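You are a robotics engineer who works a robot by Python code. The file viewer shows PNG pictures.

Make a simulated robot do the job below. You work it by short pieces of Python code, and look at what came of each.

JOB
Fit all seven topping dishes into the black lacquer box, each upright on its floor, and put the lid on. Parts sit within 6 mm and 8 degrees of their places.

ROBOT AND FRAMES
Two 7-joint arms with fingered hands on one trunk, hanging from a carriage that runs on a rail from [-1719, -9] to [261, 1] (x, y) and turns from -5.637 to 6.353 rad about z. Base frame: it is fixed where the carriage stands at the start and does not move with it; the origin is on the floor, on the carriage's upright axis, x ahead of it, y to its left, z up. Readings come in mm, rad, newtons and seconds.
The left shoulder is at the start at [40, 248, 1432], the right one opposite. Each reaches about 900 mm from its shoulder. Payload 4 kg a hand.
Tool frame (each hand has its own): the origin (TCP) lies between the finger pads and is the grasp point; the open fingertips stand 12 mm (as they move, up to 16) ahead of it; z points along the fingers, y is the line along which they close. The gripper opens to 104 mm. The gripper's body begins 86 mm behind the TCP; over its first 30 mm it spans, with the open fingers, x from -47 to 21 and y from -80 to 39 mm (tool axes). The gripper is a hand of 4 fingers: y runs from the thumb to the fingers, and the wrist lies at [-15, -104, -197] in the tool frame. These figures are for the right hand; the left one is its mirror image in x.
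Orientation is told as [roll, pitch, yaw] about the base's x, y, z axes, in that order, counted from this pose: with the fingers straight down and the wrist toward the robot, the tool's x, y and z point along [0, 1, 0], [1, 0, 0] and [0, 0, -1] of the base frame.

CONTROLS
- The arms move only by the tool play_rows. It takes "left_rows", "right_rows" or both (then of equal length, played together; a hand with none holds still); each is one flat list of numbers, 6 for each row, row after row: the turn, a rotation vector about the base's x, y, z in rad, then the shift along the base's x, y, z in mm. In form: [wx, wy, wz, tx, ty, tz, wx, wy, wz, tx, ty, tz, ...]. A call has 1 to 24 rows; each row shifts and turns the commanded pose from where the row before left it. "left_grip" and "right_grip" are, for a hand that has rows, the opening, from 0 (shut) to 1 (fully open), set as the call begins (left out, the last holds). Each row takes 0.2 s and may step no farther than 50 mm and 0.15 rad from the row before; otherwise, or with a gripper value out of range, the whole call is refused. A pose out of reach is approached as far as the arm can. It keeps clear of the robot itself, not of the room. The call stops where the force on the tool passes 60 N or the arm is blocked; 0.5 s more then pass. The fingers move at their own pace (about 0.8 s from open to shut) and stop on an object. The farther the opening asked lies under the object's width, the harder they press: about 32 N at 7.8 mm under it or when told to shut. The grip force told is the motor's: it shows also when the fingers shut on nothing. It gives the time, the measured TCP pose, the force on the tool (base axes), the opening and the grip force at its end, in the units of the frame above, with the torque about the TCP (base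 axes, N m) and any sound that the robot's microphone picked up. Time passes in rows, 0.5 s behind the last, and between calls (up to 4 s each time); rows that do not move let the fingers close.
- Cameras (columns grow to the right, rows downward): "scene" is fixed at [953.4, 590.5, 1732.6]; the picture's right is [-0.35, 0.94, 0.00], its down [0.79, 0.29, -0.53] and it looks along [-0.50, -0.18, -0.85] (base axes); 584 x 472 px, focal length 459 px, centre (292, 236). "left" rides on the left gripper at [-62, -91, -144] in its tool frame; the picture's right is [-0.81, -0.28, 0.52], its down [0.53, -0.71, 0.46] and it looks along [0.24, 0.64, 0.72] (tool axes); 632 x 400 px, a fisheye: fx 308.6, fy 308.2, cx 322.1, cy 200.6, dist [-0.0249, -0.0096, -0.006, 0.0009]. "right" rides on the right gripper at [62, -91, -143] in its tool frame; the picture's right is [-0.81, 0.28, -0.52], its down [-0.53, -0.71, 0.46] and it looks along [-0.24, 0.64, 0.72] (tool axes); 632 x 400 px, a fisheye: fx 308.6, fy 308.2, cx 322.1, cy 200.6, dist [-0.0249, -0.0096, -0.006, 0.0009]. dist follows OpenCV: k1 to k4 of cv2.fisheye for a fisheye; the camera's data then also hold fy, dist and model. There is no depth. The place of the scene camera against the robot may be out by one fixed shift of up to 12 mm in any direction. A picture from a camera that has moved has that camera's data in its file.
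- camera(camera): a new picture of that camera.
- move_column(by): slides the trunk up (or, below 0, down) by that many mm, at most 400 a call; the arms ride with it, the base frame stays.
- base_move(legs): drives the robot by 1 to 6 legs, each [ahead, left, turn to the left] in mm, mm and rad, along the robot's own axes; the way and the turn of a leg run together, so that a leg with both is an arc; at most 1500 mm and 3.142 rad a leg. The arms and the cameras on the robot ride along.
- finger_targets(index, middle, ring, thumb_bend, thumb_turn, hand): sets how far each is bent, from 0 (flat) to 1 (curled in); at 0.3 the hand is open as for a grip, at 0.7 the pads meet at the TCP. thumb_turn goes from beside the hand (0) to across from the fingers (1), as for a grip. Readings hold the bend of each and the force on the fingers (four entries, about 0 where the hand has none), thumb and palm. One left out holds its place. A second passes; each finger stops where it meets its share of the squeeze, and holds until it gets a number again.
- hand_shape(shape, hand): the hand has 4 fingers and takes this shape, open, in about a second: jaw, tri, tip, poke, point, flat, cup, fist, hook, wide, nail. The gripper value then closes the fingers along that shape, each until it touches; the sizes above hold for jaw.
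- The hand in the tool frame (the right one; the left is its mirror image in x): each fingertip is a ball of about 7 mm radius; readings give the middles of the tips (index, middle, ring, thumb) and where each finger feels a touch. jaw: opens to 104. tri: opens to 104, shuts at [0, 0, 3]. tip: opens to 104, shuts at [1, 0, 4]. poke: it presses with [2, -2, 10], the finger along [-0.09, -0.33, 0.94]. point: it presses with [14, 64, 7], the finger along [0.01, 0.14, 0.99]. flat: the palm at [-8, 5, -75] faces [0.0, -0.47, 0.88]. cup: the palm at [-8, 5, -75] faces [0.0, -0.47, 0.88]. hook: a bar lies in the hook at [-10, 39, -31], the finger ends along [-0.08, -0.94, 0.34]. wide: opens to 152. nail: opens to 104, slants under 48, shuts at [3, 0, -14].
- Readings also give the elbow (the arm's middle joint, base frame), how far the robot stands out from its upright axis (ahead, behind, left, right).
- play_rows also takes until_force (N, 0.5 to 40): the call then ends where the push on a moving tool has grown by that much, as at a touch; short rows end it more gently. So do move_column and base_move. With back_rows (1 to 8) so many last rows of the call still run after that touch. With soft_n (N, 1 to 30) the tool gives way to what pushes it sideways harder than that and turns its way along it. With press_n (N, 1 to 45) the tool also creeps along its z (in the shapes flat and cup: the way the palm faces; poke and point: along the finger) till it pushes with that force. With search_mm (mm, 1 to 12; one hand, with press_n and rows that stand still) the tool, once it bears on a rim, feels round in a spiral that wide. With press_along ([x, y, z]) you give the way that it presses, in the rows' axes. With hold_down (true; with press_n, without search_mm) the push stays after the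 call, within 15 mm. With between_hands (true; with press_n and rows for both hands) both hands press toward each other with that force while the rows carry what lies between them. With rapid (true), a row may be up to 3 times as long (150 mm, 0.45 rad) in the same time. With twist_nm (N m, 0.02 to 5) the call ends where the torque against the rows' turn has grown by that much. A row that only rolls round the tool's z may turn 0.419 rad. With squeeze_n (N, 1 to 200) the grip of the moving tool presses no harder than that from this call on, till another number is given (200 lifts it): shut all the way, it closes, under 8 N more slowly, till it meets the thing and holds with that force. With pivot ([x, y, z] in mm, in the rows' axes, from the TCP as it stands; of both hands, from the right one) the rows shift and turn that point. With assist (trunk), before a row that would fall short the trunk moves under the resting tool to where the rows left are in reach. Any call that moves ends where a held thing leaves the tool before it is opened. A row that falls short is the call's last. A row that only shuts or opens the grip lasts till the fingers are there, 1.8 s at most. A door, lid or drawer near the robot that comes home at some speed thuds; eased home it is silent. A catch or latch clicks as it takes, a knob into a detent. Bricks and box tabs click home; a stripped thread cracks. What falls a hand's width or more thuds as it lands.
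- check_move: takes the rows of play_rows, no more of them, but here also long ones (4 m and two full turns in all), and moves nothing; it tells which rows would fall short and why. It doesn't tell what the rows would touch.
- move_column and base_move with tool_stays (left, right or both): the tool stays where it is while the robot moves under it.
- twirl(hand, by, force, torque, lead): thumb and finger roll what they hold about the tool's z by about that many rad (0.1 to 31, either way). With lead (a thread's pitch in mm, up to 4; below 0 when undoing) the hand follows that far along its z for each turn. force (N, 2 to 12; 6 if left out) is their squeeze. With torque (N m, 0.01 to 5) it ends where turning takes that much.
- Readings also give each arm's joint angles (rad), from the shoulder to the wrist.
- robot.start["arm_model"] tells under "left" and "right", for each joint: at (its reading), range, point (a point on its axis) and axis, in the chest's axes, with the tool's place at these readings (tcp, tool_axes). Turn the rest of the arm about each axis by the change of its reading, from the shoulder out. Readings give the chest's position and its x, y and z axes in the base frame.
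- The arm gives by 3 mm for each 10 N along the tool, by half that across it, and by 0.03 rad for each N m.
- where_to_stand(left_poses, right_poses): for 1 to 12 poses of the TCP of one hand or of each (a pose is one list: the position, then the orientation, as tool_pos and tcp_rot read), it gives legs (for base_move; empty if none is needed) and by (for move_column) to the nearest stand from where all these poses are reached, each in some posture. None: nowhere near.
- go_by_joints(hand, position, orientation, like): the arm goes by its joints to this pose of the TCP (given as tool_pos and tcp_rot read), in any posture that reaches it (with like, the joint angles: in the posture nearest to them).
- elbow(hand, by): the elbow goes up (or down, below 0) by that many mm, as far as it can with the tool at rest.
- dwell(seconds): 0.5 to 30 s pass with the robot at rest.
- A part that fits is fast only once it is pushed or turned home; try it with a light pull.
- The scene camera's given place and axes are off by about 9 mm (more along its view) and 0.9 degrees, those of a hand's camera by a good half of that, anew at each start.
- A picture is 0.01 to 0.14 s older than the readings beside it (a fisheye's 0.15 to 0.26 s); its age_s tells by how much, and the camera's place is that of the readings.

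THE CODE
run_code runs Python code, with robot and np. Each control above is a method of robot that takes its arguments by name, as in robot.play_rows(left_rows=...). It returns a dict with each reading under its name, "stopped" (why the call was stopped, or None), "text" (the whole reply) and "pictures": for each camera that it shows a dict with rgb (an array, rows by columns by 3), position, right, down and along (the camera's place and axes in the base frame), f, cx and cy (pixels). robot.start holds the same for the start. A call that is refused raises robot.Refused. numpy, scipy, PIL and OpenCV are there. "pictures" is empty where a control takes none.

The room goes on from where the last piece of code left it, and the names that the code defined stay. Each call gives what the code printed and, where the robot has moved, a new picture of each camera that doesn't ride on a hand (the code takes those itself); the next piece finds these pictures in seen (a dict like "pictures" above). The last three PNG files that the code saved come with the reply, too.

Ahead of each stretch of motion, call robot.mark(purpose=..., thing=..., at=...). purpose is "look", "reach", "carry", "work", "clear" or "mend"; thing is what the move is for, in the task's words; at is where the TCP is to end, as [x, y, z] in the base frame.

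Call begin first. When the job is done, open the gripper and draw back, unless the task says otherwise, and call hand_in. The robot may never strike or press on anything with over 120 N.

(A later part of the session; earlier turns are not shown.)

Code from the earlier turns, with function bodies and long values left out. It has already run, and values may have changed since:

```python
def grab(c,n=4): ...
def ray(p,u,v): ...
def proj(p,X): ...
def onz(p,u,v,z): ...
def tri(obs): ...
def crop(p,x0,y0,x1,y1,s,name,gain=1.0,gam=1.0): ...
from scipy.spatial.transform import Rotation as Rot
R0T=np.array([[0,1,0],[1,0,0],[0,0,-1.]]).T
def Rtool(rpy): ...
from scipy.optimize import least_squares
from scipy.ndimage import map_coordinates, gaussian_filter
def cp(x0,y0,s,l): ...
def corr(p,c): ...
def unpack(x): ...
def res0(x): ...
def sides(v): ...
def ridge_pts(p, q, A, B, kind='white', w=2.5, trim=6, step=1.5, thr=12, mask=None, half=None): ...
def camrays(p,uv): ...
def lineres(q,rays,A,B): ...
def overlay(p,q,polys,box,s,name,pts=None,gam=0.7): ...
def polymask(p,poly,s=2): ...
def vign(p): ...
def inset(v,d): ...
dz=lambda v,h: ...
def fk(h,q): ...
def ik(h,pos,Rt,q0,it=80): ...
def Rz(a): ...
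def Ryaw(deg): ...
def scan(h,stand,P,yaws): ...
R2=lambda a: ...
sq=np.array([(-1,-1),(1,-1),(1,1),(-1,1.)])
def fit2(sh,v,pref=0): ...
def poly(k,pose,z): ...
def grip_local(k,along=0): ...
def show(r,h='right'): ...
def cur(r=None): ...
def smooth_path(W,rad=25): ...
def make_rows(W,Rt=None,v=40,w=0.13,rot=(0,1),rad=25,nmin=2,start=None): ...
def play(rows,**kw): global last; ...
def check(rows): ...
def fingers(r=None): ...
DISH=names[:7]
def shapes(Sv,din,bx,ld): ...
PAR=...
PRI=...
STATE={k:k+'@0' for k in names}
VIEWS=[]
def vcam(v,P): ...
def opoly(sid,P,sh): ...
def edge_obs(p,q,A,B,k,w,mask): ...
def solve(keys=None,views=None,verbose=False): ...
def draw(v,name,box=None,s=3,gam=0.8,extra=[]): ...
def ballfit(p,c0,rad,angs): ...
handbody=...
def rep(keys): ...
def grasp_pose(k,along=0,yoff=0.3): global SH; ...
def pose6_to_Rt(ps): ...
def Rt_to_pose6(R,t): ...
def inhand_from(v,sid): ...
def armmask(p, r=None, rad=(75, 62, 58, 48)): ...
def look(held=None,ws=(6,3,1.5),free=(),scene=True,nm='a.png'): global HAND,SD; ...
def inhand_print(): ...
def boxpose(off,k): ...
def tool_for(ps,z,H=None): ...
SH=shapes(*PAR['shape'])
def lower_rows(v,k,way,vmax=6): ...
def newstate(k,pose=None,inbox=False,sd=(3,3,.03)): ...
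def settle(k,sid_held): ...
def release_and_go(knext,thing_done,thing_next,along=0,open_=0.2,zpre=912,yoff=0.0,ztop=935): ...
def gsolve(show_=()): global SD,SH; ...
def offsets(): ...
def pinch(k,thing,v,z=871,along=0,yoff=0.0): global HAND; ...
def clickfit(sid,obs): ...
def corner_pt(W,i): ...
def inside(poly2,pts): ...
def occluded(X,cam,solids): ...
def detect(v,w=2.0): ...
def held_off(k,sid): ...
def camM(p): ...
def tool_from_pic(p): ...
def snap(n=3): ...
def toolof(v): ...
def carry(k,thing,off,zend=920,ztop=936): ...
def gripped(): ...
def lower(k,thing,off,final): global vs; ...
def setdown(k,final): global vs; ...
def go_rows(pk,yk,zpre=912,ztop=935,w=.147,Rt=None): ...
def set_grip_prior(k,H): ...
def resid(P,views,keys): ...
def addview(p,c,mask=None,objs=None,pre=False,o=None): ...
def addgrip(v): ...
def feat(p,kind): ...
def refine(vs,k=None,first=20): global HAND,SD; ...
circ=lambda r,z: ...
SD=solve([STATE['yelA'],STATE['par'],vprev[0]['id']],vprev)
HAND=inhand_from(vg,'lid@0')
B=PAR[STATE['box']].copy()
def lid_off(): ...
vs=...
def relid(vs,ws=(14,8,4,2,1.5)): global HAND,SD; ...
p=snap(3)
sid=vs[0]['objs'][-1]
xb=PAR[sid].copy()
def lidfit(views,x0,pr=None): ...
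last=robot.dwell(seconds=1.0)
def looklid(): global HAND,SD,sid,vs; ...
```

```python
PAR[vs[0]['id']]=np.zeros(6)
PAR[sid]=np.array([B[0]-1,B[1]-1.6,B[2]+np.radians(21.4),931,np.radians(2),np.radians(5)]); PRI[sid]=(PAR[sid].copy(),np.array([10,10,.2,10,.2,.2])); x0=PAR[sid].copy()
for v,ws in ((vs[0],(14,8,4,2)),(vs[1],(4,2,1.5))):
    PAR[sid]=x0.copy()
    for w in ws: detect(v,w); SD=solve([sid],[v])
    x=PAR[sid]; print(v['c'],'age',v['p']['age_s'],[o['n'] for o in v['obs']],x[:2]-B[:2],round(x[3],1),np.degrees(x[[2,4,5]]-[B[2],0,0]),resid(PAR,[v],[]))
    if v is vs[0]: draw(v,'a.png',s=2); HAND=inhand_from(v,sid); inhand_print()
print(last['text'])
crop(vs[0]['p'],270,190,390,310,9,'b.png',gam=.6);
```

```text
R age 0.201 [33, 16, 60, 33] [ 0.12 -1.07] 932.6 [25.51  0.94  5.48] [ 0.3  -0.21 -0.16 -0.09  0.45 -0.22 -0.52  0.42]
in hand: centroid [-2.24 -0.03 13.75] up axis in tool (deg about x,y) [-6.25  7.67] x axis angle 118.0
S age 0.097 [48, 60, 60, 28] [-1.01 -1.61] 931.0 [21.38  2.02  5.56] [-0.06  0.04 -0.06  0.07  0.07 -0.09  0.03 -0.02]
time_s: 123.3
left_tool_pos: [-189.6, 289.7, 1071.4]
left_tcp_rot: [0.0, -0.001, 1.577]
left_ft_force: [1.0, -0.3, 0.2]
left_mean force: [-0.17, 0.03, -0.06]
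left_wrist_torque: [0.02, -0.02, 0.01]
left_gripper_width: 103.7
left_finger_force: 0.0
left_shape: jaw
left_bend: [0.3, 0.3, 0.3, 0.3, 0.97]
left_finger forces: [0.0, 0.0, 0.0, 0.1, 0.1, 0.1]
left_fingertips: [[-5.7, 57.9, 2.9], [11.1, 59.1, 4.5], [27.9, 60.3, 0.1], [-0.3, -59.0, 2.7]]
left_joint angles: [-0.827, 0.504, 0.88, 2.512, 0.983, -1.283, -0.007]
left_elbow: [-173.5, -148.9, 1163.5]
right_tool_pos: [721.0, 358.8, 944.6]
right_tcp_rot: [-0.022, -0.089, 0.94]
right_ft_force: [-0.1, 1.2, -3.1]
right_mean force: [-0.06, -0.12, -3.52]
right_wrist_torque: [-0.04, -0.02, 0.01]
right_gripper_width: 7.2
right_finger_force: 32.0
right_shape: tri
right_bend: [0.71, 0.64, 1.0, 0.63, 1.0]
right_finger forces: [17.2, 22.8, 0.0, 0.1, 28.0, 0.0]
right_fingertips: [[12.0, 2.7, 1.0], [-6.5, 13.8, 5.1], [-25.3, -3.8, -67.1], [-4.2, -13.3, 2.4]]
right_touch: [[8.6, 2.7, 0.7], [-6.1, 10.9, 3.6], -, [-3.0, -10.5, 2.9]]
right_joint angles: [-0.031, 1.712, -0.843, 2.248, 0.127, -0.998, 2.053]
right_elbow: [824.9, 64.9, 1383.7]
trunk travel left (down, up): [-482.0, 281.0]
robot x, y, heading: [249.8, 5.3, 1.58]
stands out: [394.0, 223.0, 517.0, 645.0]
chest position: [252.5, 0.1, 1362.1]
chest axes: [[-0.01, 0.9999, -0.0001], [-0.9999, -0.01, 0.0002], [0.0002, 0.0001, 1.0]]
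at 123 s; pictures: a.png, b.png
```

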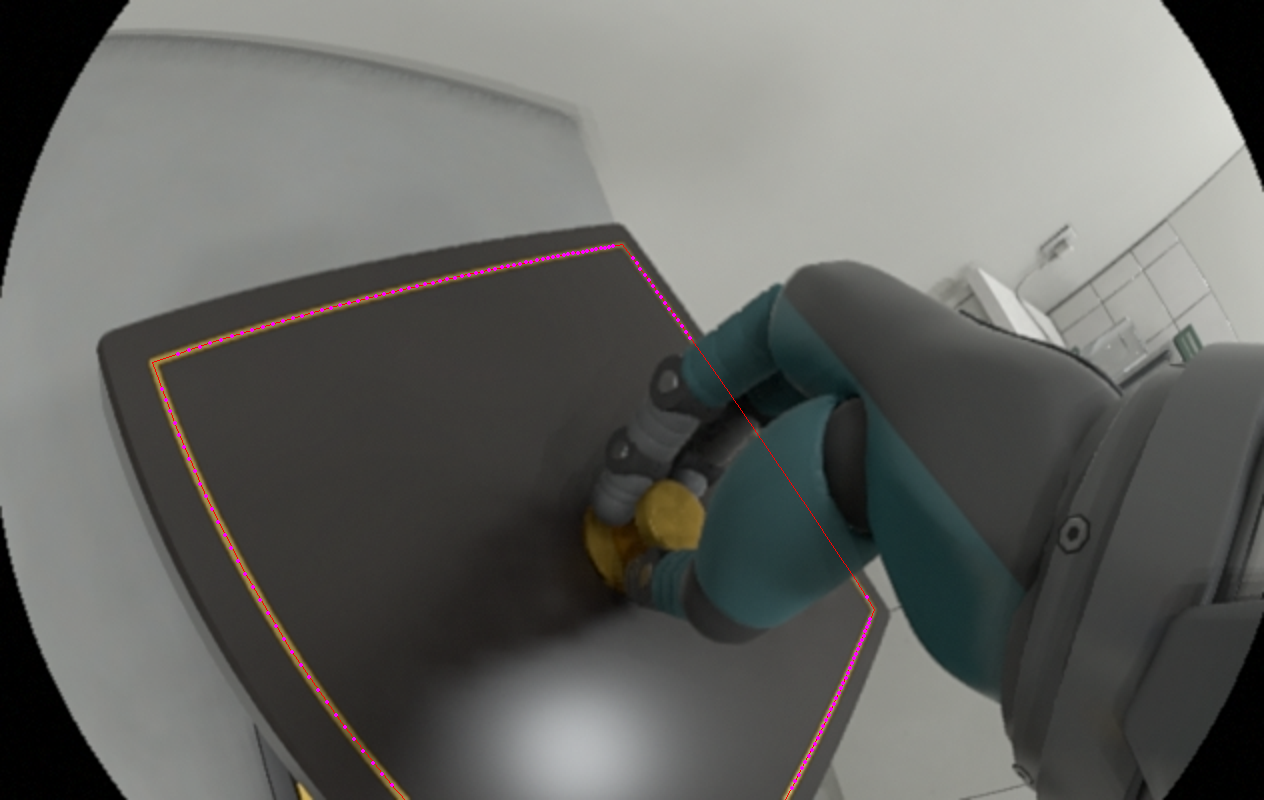

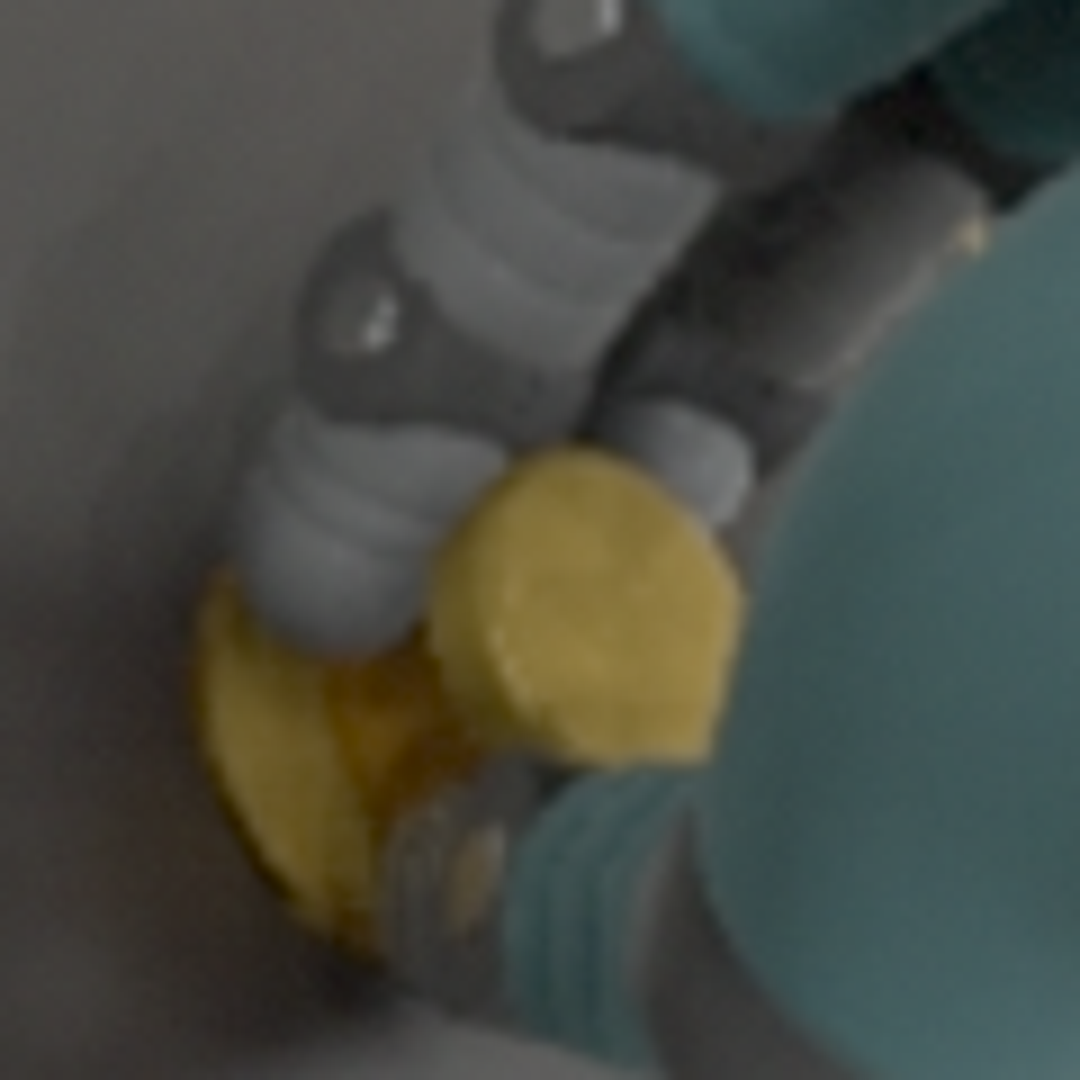

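```python
def quicklid(draw_=False):
    global vs,sid,HAND,SD
    p=snap(1); ps_=grab('scene',2); sid='lid@h%d'%len(VIEWS); pos,Rc=p['tool']
    x0=Rt_to_pose6(Rc@HAND[0],pos+Rc@HAND[1]); PAR[sid]=x0.copy()
    vs=[addview(p,'R',handbody,[sid]),addview(ps_,'S',armmask(ps_),[sid])]
    f=gaussian_filter(np.clip(feat(ps_,'gold')-gaussian_filter(feat(ps_,'gold'),3),0,None),1.5); q=vcam(vs[1],PAR); best=(-1,0)
    for a in np.radians(np.arange(-45,45,1.)):
        W=np.c_[SH['lid']@R2(a).T+x0[:2],np.full(4,x0[3])]; X=np.concatenate([A+np.linspace(0,1,40)[:,None]*(Bb-A) for A,Bb in zip(W,np.roll(W,-1,0))]); uv=proj(q,X)
        best=max(best,(map_coordinates(f,[uv[:,1],uv[:,0]],order=1).sum(),a))
    x0=np.array([x0[0],x0[1],best[1],x0[3],0,0]); PRI[sid]=(x0.copy(),np.array([10,10,.2,4,.2,.2])); PAR[sid]=x0.copy(); out={}
    for v,ws in ((vs[1],(6,3,1.5)),(vs[0],(22,12,5,2))):
        for w in ws: detect(v,w); SD=solve([sid],[v])
        x=PAR[sid].copy(); out[v['c']]=x; PRI[sid]=(x.copy(),np.array([10,10,.2,6,.2,.2]))
        print('  ',v['c'],'t',round(last['time_s']-v['p']['age_s'],2),[o['n'] for o in v['obs']],'xy',x[:2]-B[:2],'z',round(x[3],1),'yaw,tilts',np.degrees(x[[2,4,5]]-[B[2],0,0]),'rms',round(float(np.std(resid(PAR,[v],[]))),2))
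    HAND=inhand_from(vs[0],sid)
    if draw_: draw(vs[0],'a.png',s=2); draw(vs[1],'b.png',(90,240,330,460),4)
    return out
robot.mark(purpose='mend',thing='lid',at=[721,359,945])
play(np.zeros((3,6)),right_grip=0.0,squeeze_n=12); fingers(); o1=quicklid(True)
```

```text
t 124.4 stop stopped in row 3 (right hand): the held thing left the tool; the commanded pose is now the measured one pos [721.4, 359.5, 946.6] rot [-1.32 -5.1  53.92] F [0.2, -0.5, 0.2] T [0.02, 0.01, -0.03] w 0.0 ff 10.3
tips [[7.8, 6.6, 3.8], [-9.0, 3.6, 4.3], [-24.7, -6.8, -55.8], [1.5, -5.9, 2.8]] forces [0.0, 0.0, 0.1, 0.1, 0.0, 0.1] q [-0.03, 1.716, -0.841, 2.251, 0.131, -0.997, 2.051] elbow [824.2, 67.3, 1384.6] chest [252.6, 0.2, 1362.1]
   S t 124.31 [10, 60, 20] xy [12.59  8.94] z 932.1 yaw,tilts [ 0.35 -9.49 -7.24] rms 0.95
   R t 124.21 [48, 55] xy [11.03  2.38] z 930.1 yaw,tilts [ -9.92 -26.15   2.8 ] rms 0.01
at 124 s; pictures: scene, a.png, b.png
```

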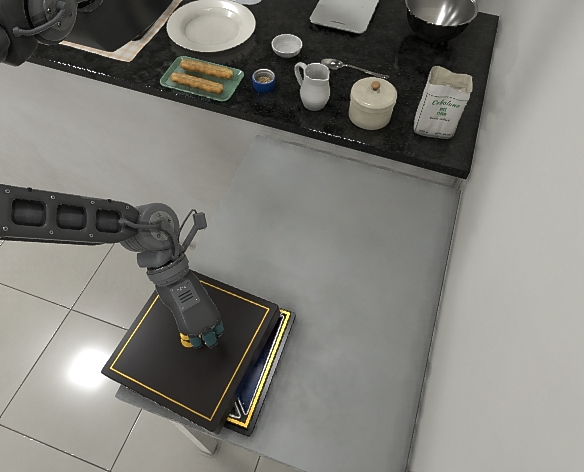

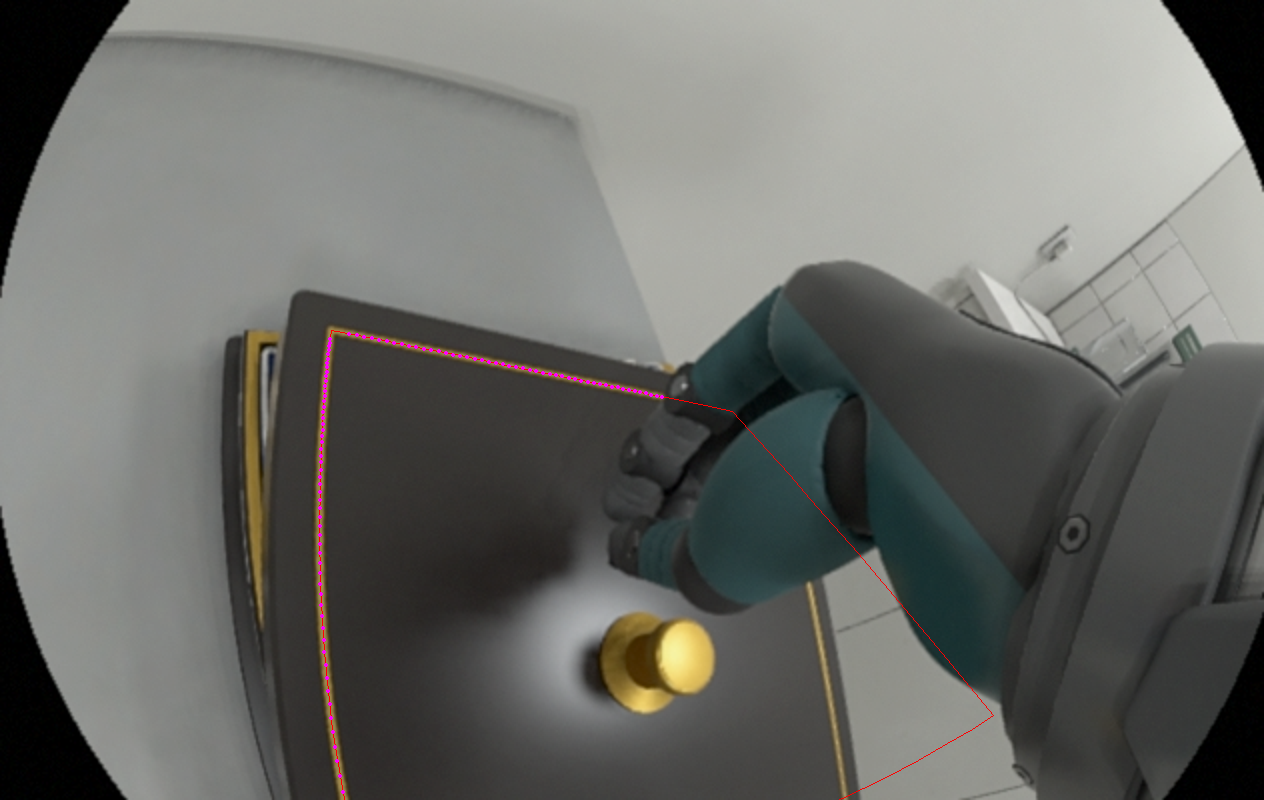

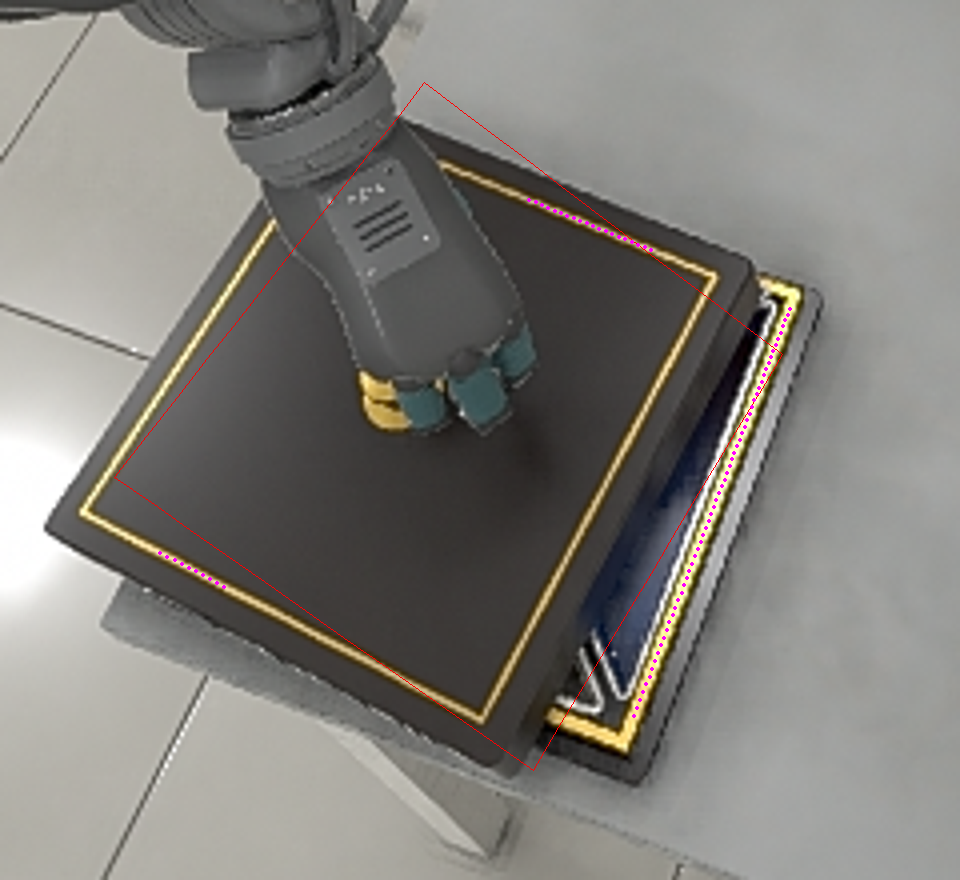

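```python
print([l for l in last['text'].split('\n') if 'sound' in l or 'thud' in l or 'hear' in l]); print(last['text'][-300:])
W0=SH['lid']; print(W0)
idx=lambda sx,sy: int(np.argmax(W0@[sx,sy]))
PAR[sid]=np.array([735,330,-.1,912,0,0.]); PAR[vs[0]['id']]=np.zeros(6)
cc=[(idx(-1,1),(715,276)),(idx(1,1),(483,720)),(idx(1,-1),(82,512))]
def f(x):
    P=dict(PAR); P[sid]=x; W=opoly(sid,P,SH); r=[proj(vcam(vs[1],PAR),W[i])[0]-cp(90,240,4,[a])[0] for i,a in cc]
    r.append(proj(vcam(vs[0],PAR),W[idx(-1,1)])[0]-[331/2-.5,330/2-.5]); R,t=pose6_to_Rt(x); r.append(proj(vcam(vs[0],PAR),t+R[:,2]*24)[0]-[686/2-.5,657/2-.5])
    return np.concatenate(r)
s_=least_squares(f,PAR[sid],x_scale=[1,1,.01,1,.01,.01]); print(s_.fun); x0=s_.x; PRI[sid]=(x0.copy(),np.array([10,10,.2,10,.2,.2]))
for v,ws in ((vs[0],(6,3,2)),(vs[1],(3,1.5))):
    PAR[sid]=x0.copy()
    for w in ws: detect(v,w); SD=solve([sid],[v])
    x=PAR[sid]; print(v['c'],[o['n'] for o in v['obs']],x[:2]-B[:2],round(x[3],1),np.degrees(x[[2,4,5]]-[B[2],0,0]),resid(PAR,[v],[]))
SD=solve([sid,vs[0]['id']],vs,verbose=True); lid_off(); rep([sid,vs[0]['id']])
R_,t_=pose6_to_Rt(PAR[sid]); print('skirt corners',np.c_[sq*121,np.full(4,-29.5)]@R_.T+t_)
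Bx=opoly(STATE['box'],PAR,SH)
draw(vs[0],'a.png',s=2,extra=[(Bx,'lime')]); draw(vs[1],'b.png',(90,240,330,460),6,extra=[(Bx,'lime')]+[(opoly(STATE[k],PAR,SH),'cyan') for k in DISH]);
```

```text
[]
.0]
robot x, y, heading: [249.8, 5.3, 1.58]
stands out: [391.0, 223.0, 517.0, 645.0]
chest position: [252.6, 0.2, 1362.1]
chest axes: [[-0.01, 0.9999, 0.0], [-0.9999, -0.01, 0.0], [0.0, 0.0, 1.0]]
stopped in row 3 (right hand): the held thing left the tool; the commanded pose is now the measured one
[[-106.86 -106.86]
 [ 106.86 -106.86]
 [ 106.86  106.86]
 [-106.86  106.86]]
[ 0.71 -0.09  0.03 -0.33  0.93 -0.23  0.21  0.37  0.39  0.02]
R [27, 40, 39] [  7.86 -37.35] 907.9 [-6.06  7.02  2.42] [ 0. -0.  0.  0. -0. -0.]
S [39, 60, 60, 29] [  8.73 -38.64] 908.0 [-6.09  6.96  2.39] [-0.05  0.06 -0.04  0.04  0.05 -0.05  0.04 -0.04]
rms [('v80', 3, 0.13), ('v81', 4, 0.15)]
lid offset [  8.73 -38.56] deg -6.09 z 908.1 tilt [7.02 2.42]
lid@h80 [733.6  321.51  -5.82 908.14   7.02   2.42] +- [0.3  0.32 0.1  0.79 0.22 0.23]
v80 [ 0.91 -1.08  0.13 -0.23 -0.15 -0.19] +- [0.38 0.61 0.84 1.46 1.49 1.4 ]
skirt corners [[599.55 217.48 871.26]
 [840.02 193.73 858.13]
 [865.17 432.74 886.51]
 [624.7  456.49 899.64]]
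at 124 s; pictures: a.png, b.png
```

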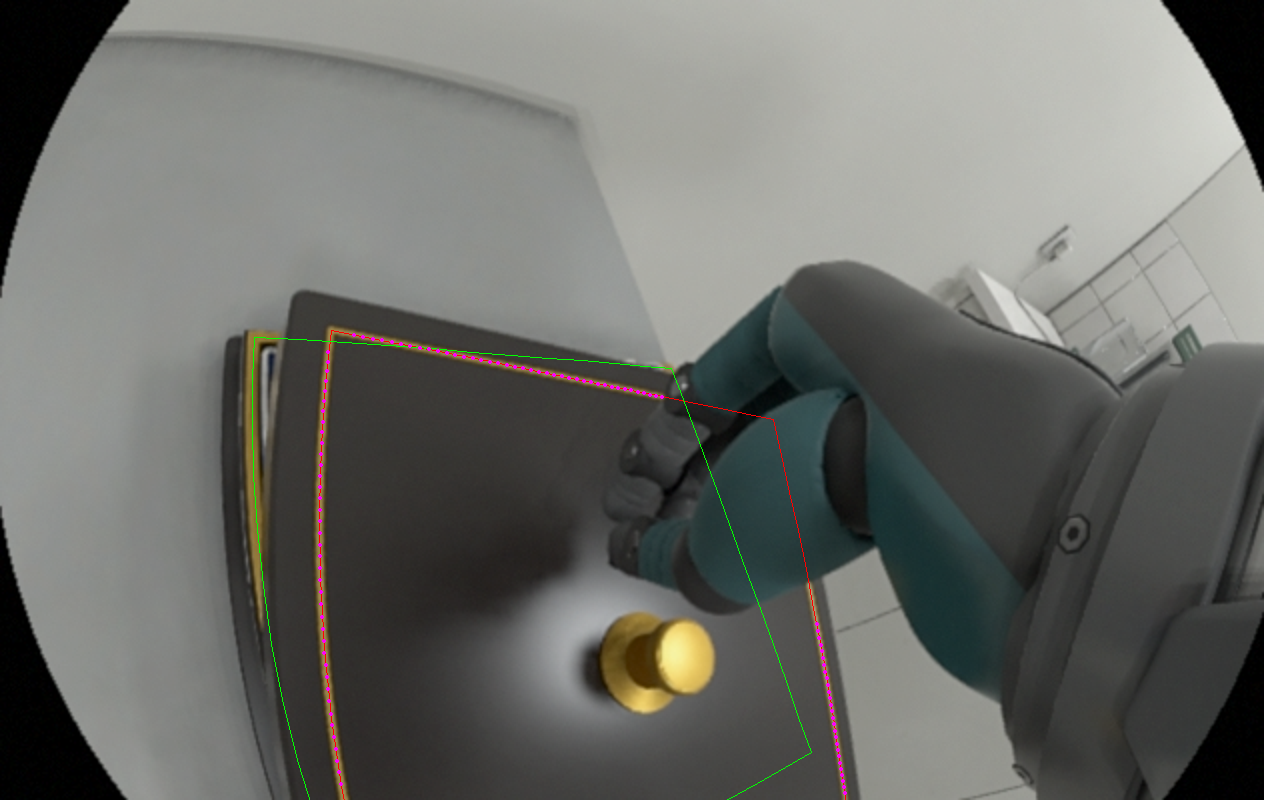

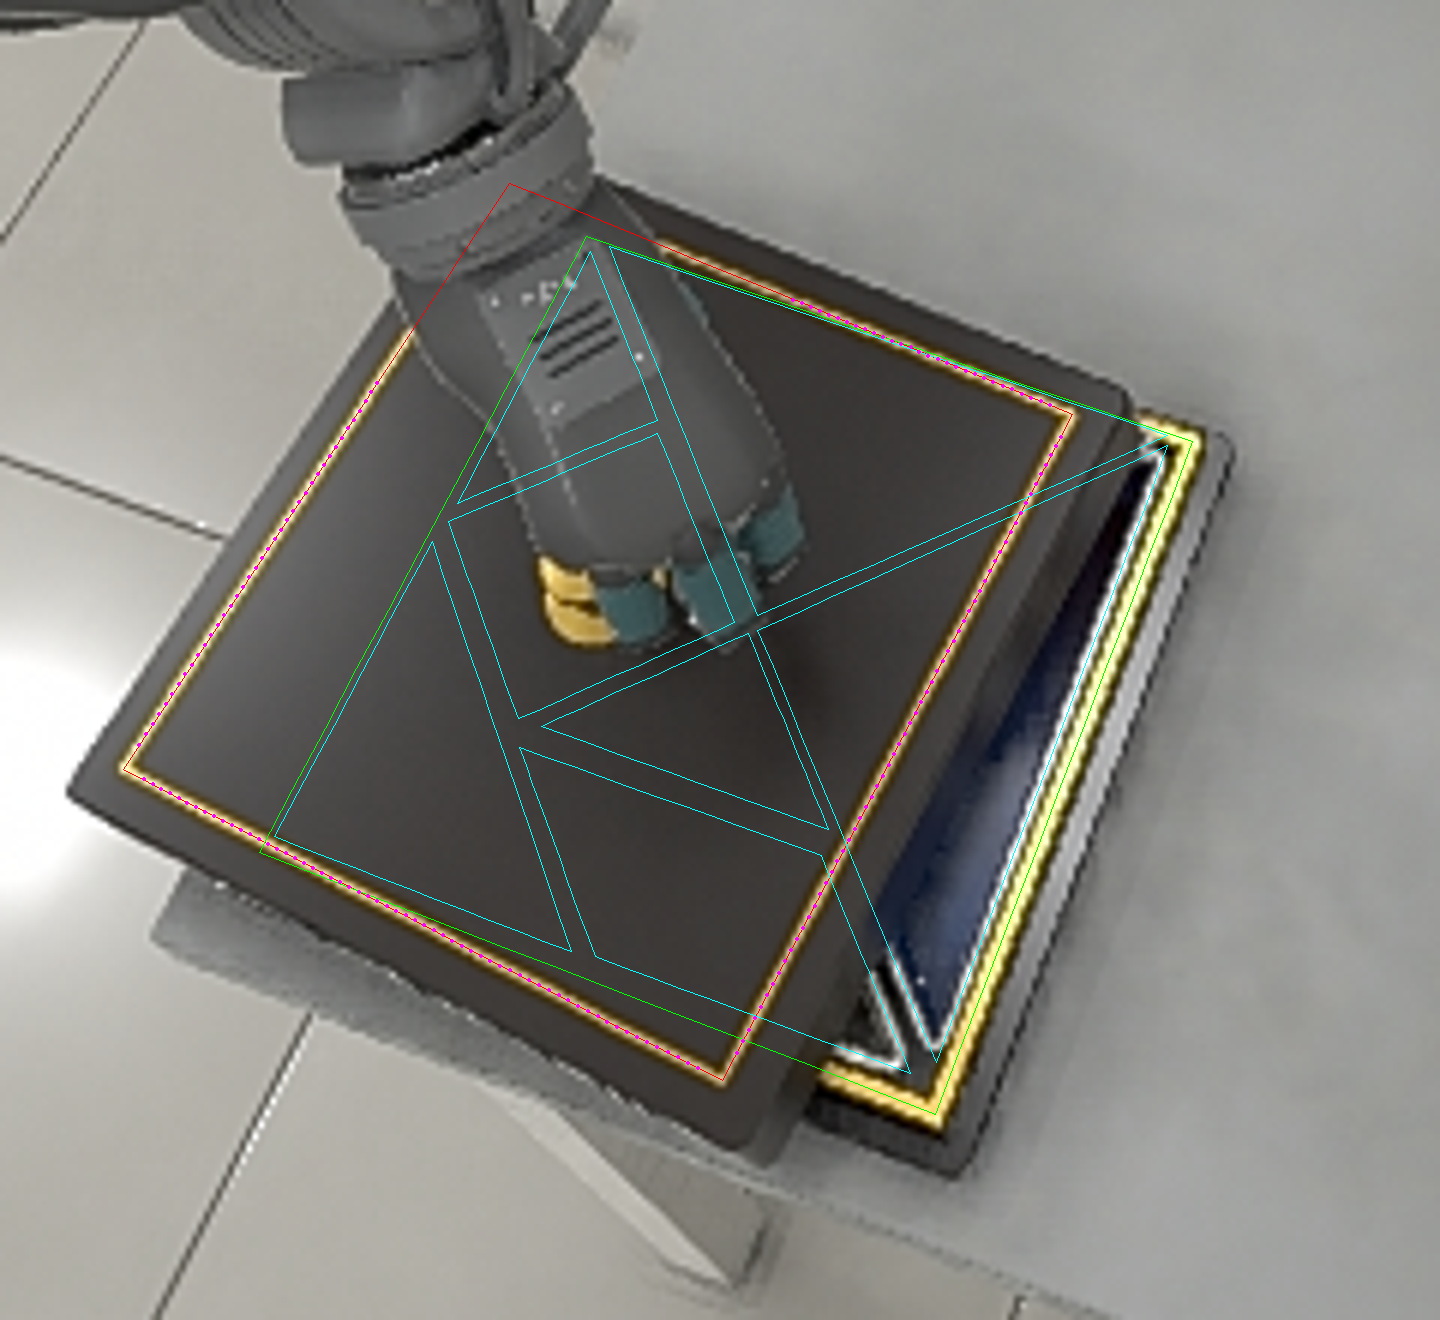

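```python
lidrest=sid; Rl,tl=pose6_to_Rt(PAR[lidrest]); up=Rl[:,2]
Rg=Rl@Ryaw(50); pg=tl+up*15.5-Rg[:,1]*1.0
p0,_=toolof(vs[0]); pre=pg+up*26; print(pg,pre,np.degrees(Rot.from_matrix(Rg@R0T.T).as_euler('xyz')))
rows=make_rows([p0+[3,-8,10],pre],Rg,rad=20,v=14,w=.06,start=toolof(vs[0])); t=check(rows)
if 'every row' in t:
    robot.mark(purpose='mend',thing='lid',at=[float(a) for a in pg])
    play(rows,right_grip=0.4,squeeze_n=200); fingers()
    p=snap(2); ps_=grab('scene',3); vs=[addview(p,'R',handbody,[lidrest]),addview(ps_,'S',armmask(ps_),[lidrest])]
    for w in (6,3,1.5): detect(vs[0],w); SD=solve([vs[0]['id']],vs)
    detect(vs[1],1.5); SD=solve([vs[0]['id']],vs,verbose=True); rep([vs[0]['id']]); print('tool',toolof(vs[0])[0]); draw(vs[0],'a.png',s=2)
```

```text
[733.54 318.92 923.45] [734.63 315.74 949.23] [ 6.73 -3.15 43.99]
check: 6 every row is in reach
right fingertips at the last pose, as now bent (base frame): [[732.0, 326.0, 946.0], [743.0, 313.0, 944.0], [749.0, 287.0, 1001.0], [729.0, 313.0, 946.0]]
t 126.0 stop None pos [735.3, 315.8, 949.7] rot [ 6.53 -3.27 44.  ] F [-0.1, -0.3, -0.1] T [0.04, 0.03, -0.03] w 41.6 ff 0.1
tips [[9.6, 28.2, 4.1], [-9.5, 27.3, 4.0], [-24.8, -7.5, -55.0], [0.0, -29.3, 2.8]] forces [0.0, 0.1, 0.0, 0.0, 0.0, 0.1] q [-0.009, 1.857, -1.012, 2.313, 0.007, -0.92, 2.447] elbow [821.2, 68.0, 1429.2] chest [252.7, 0.2, 1362.1]
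rms [('v82', 4, 1.05), ('v83', 4, 0.17)]
v82 [-1.98 -0.19 -0.6  -0.72 -1.22  3.36] +- [0.13 0.21 0.18 1.38 1.33 1.12]
tool [734.91 316.32 948.86]
at 126 s; pictures: scene, a.png
```

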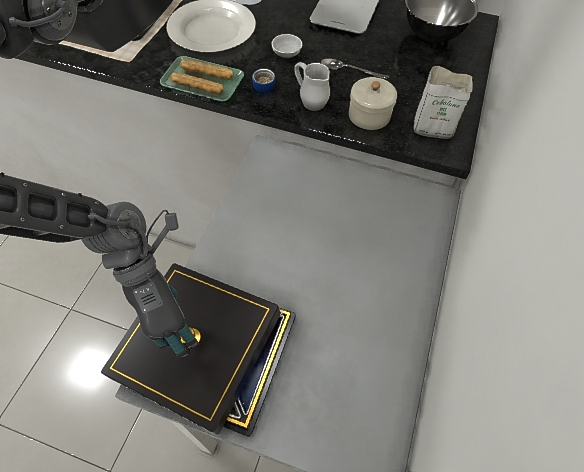

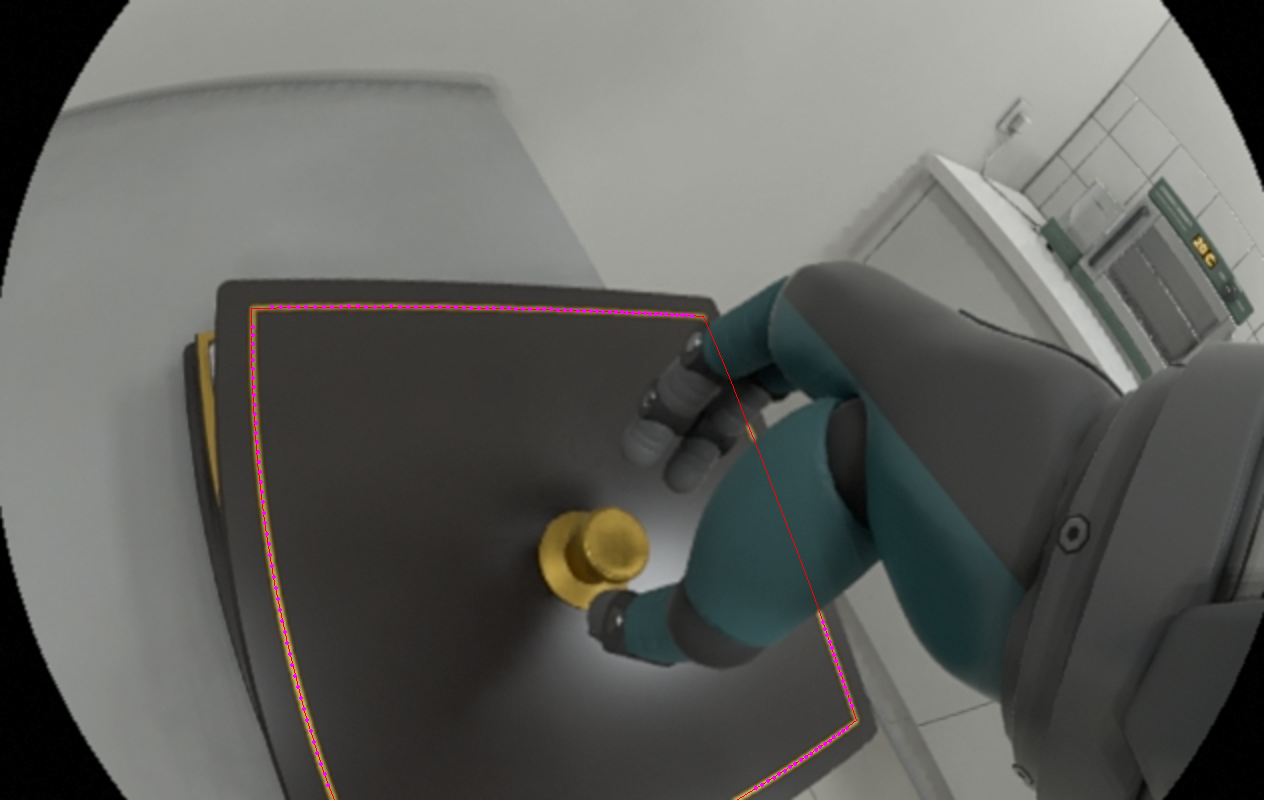

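```python
pg=tl+up*16-Rg[:,1]*1.7+Rg[:,0]*1.6
play(make_rows([pg],Rg,v=11,start=toolof(vs[0])))
p=snap(2); vg=addview(p,'R',handbody,[lidrest])
for w in (6,3,1.5): detect(vg,w); solve([vg['id']],[vg])
HAND=inhand_from(vg,lidrest); inhand_print()
if abs(HAND[1][0]+1.6)<3 and abs(HAND[1][1]-1.7)<4 and 12<HAND[1][2]<19:
    play(np.zeros((2,6)),right_grip=0.095); fingers(); print([l for l in last['text'].split('\n') if 'touch' in l])
    o=quicklid(True); inhand_print(); crop(vs[0]['p'],270,190,390,310,8,'c.png',gam=.6)
```

```text
t 127.3 stop None pos [730.1, 317.9, 924.6] rot [ 6.93 -3.04 43.89] F [-0.2, 0.0, -0.4] T [-0.01, 0.0, 0.01] w 41.6 ff 0.0
in hand: centroid [-2.36  2.17 16.12] up axis in tool (deg about x,y) [ 0.26 -0.09] x axis angle 139.89
t 128.9 stop None pos [731.6, 319.8, 923.6] rot [ 6.82 -3.15 44.06] F [-0.1, -1.0, -0.3] T [0.01, -0.02, 0.01] w 14.1 ff 20.0
tips [[9.0, 10.9, 3.4], [-6.5, 15.4, 3.7], [-25.3, -6.2, -62.4], [-0.3, -15.1, 1.8]] forces [14.4, 19.3, 0.0, 0.1, 24.5, 0.0] q [-0.021, 1.763, -1.012, 2.251, -0.023, -0.935, 2.426] elbow [820.8, 64.4, 1397.5] chest [252.6, -0.0, 1362.1]
['right_touch: [[6.1, 8.6, 3.3], [-6.0, 12.1, 3.2], -, [-0.2, -10.2, 1.7]]']
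   S t 128.8 [23, 60, 60, 56] xy [  8.55 -39.93] z 907.8 yaw,tilts [-5.78  6.94  2.4 ] rms 0.02
   R t 128.7 [20, 17, 60, 45] xy [  9.21 -38.71] z 908.6 yaw,tilts [-5.89  7.18  2.19] rms 0.11
in hand: centroid [-3.47  1.84 15.68] up axis in tool (deg about x,y) [ 0.28 -0.28] x axis angle 139.66
at 129 s; pictures: scene, a.png, b.png, c.png
```

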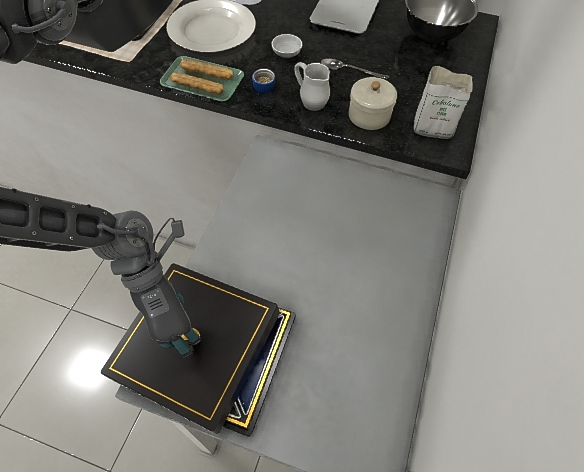

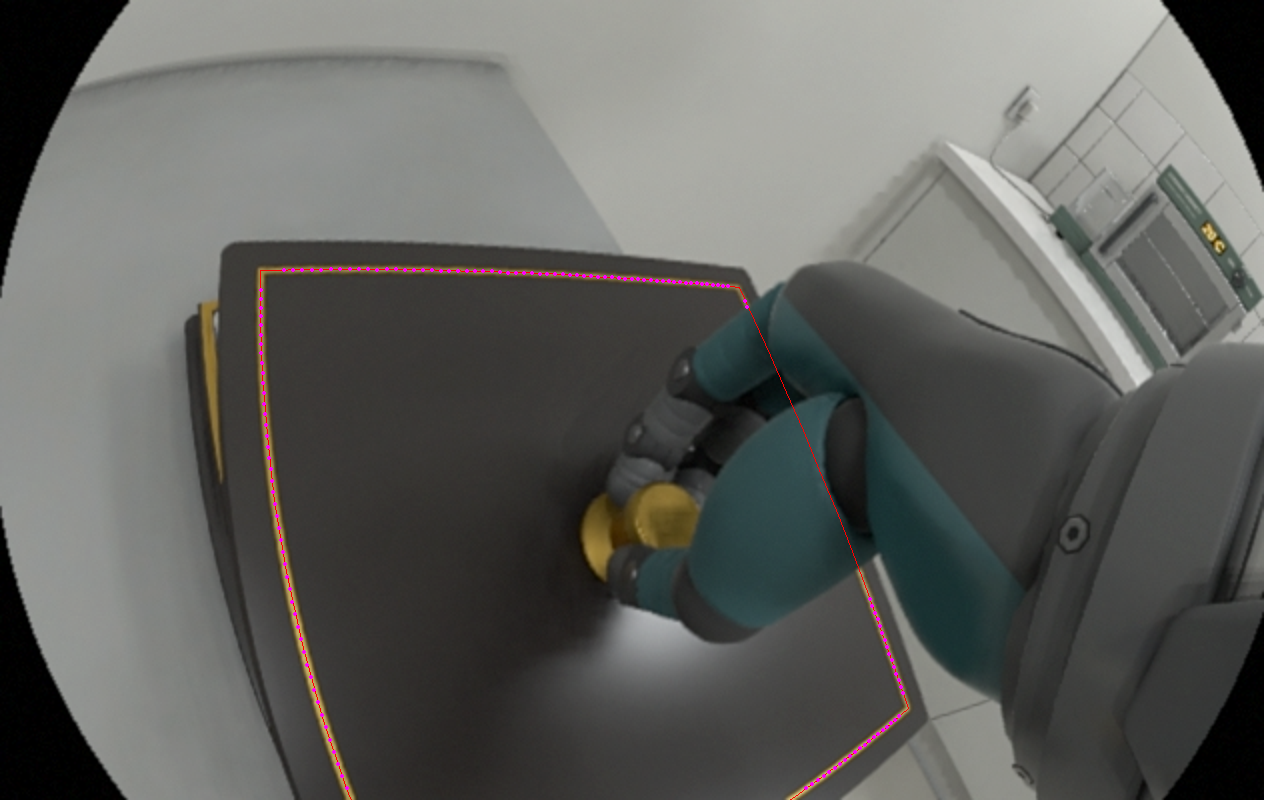

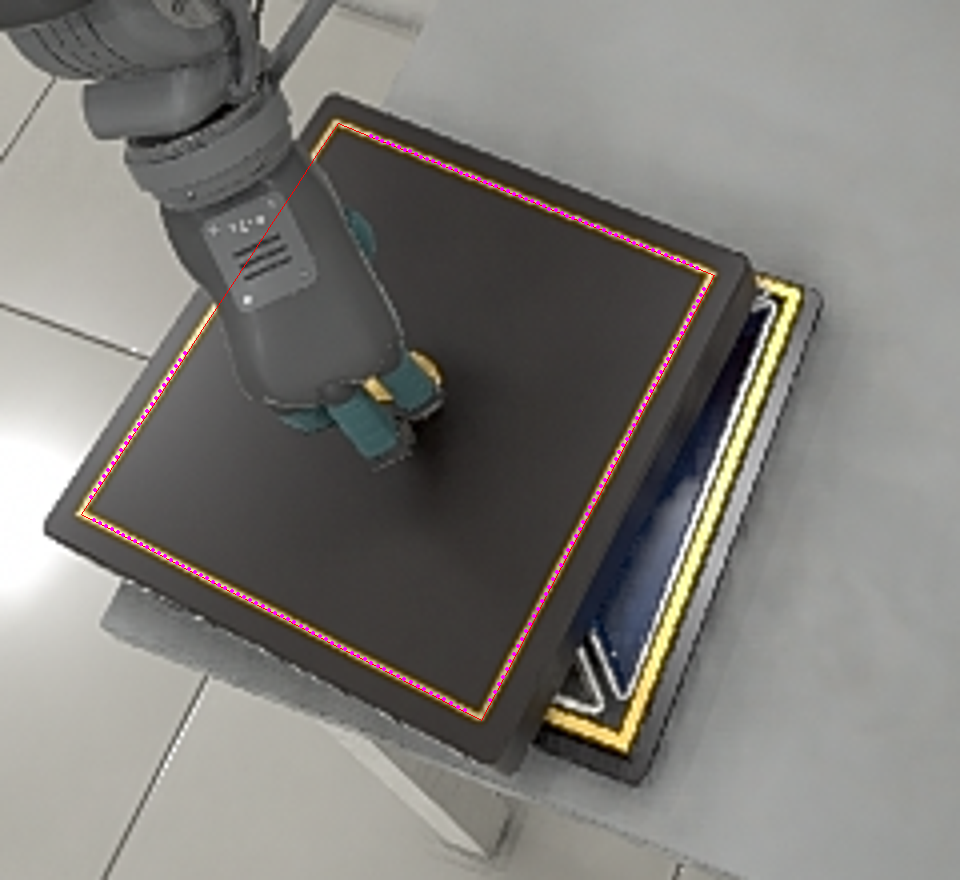

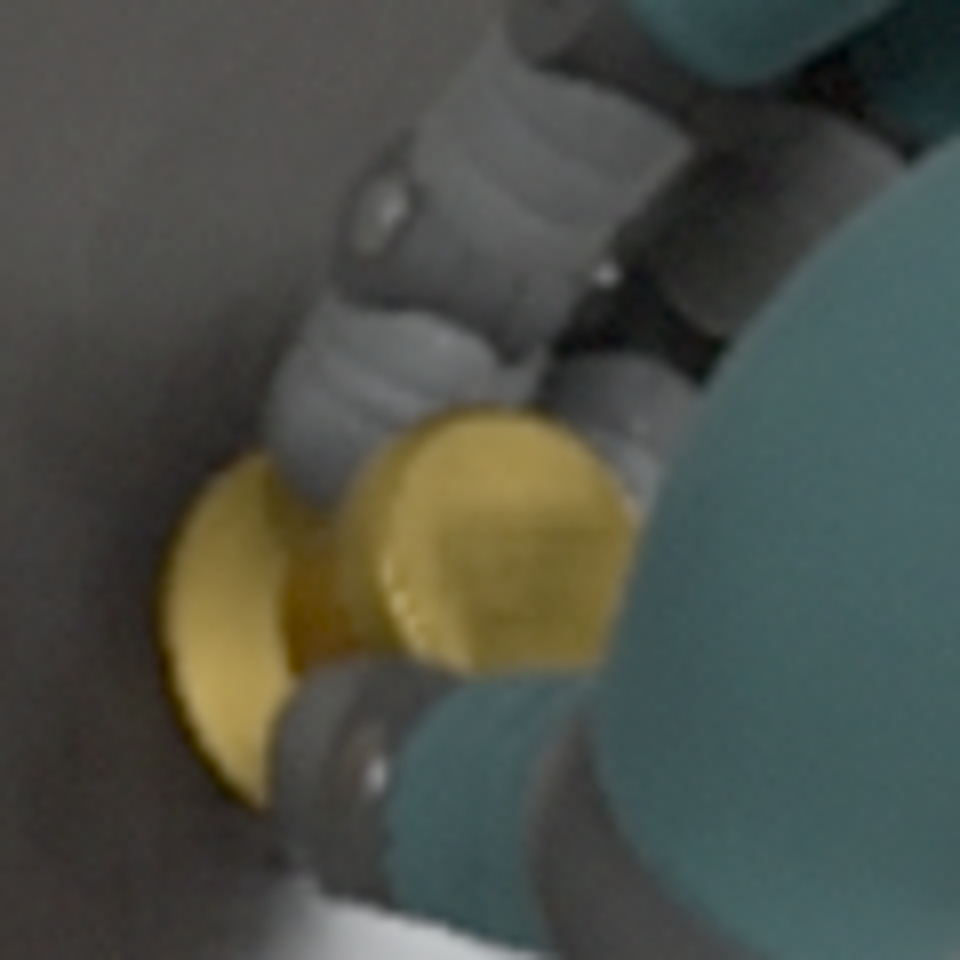

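```python
# expect the lid to settle about 3 degrees nose-down in the fingers, as it did before
Hexp=(Rot.from_rotvec([np.radians(3.),0,0]).as_matrix()@HAND[0],HAND[1]+[0.8,-0.5,-0.5])
print('expected up axis',np.degrees(np.arcsin(Hexp[0][:2,2])))
if np.arcsin(Hexp[0][1,2])<0: Hexp=(Rot.from_rotvec([-np.radians(3.),0,0]).as_matrix()@HAND[0],Hexp[1])
pt,Rt=tool_for(B,925.5,Hexp); p0,Rc=toolof(vs[0])
rows=make_rows([np.r_[p0[:2]+[-1,4],pt[2]+3],pt],Rt,rot=(0.08,.55),rad=14,v=9,w=.05,start=(p0,Rc)); print(len(rows),pt)
P_,R_=p0.copy(),Rc.copy()
for r_ in rows:
    P_=P_+r_[3:]; R_=Rot.from_rotvec(r_[:3]).as_matrix()@R_; C_=(np.c_[sq*118,np.full(4,-29.5)]@Hexp[0].T+Hexp[1])@R_.T+P_; print(C_[:,2].round(0),C_[:2,1].round(0))
t=check(rows)
```

```text
expected up axis [0.28 2.72]
9 [721.56 360.17 940.61]
[883. 863. 882. 902.] [218. 197.]
[889. 873. 889. 904.] [216. 199.]
[895. 885. 895. 905.] [215. 204.]
[898. 893. 898. 902.] [217. 213.]
[898. 898. 898. 898.] [220. 221.]
[897. 897. 897. 897.] [227. 228.]
[897. 897. 897. 897.] [234. 235.]
[896. 896. 896. 896.] [239. 241.]
[896. 896. 896. 896.] [242. 243.]
check: 9 every row is in reach
right fingertips at the last pose, as now bent (base frame): [[722.0, 373.0, 938.0], [737.0, 366.0, 937.0], [735.0, 336.0, 1003.0], [712.0, 348.0, 938.0]]
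at 129 s; pictures: scene
```

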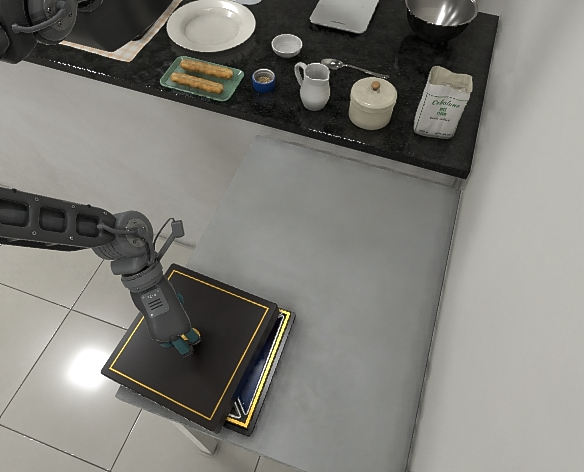

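```python
robot.mark(purpose='carry',thing='lid',at=[float(pt[0]),float(pt[1]),907])
play(rows); fingers(); HAND=Hexp
o=quicklid(True); inhand_print()
```

```text
t 131.2 stop None pos [721.2, 359.0, 940.5] rot [ 0.34 -2.41 49.9 ] F [-0.3, 0.1, -2.9] T [0.0, -0.02, -0.04] w 14.2 ff 19.1
tips [[8.2, 12.0, 2.4], [-9.3, 14.3, 3.5], [-25.0, -4.0, -66.0], [-0.3, -15.1, 1.8]] forces [7.2, 11.5, 0.0, 0.1, 15.3, 0.1] q [0.003, 1.695, -0.85, 2.229, 0.215, -0.993, 2.051] elbow [823.9, 67.9, 1374.5] chest [252.5, 0.1, 1362.1]
   S t 131.11 [31, 60, 60, 43] xy [-0.45 -1.51] z 924.6 yaw,tilts [-1.22  1.94  0.77] rms 0.06
   R t 131.0 [18, 16, 60, 46] xy [-0.73 -0.7 ] z 925.0 yaw,tilts [-1.66  1.79  0.44] rms 0.1
in hand: centroid [-2.56  1.5  16.14] up axis in tool (deg about x,y) [-1.25  1.29] x axis angle 141.26
at 131 s; pictures: scene, a.png, b.png
```

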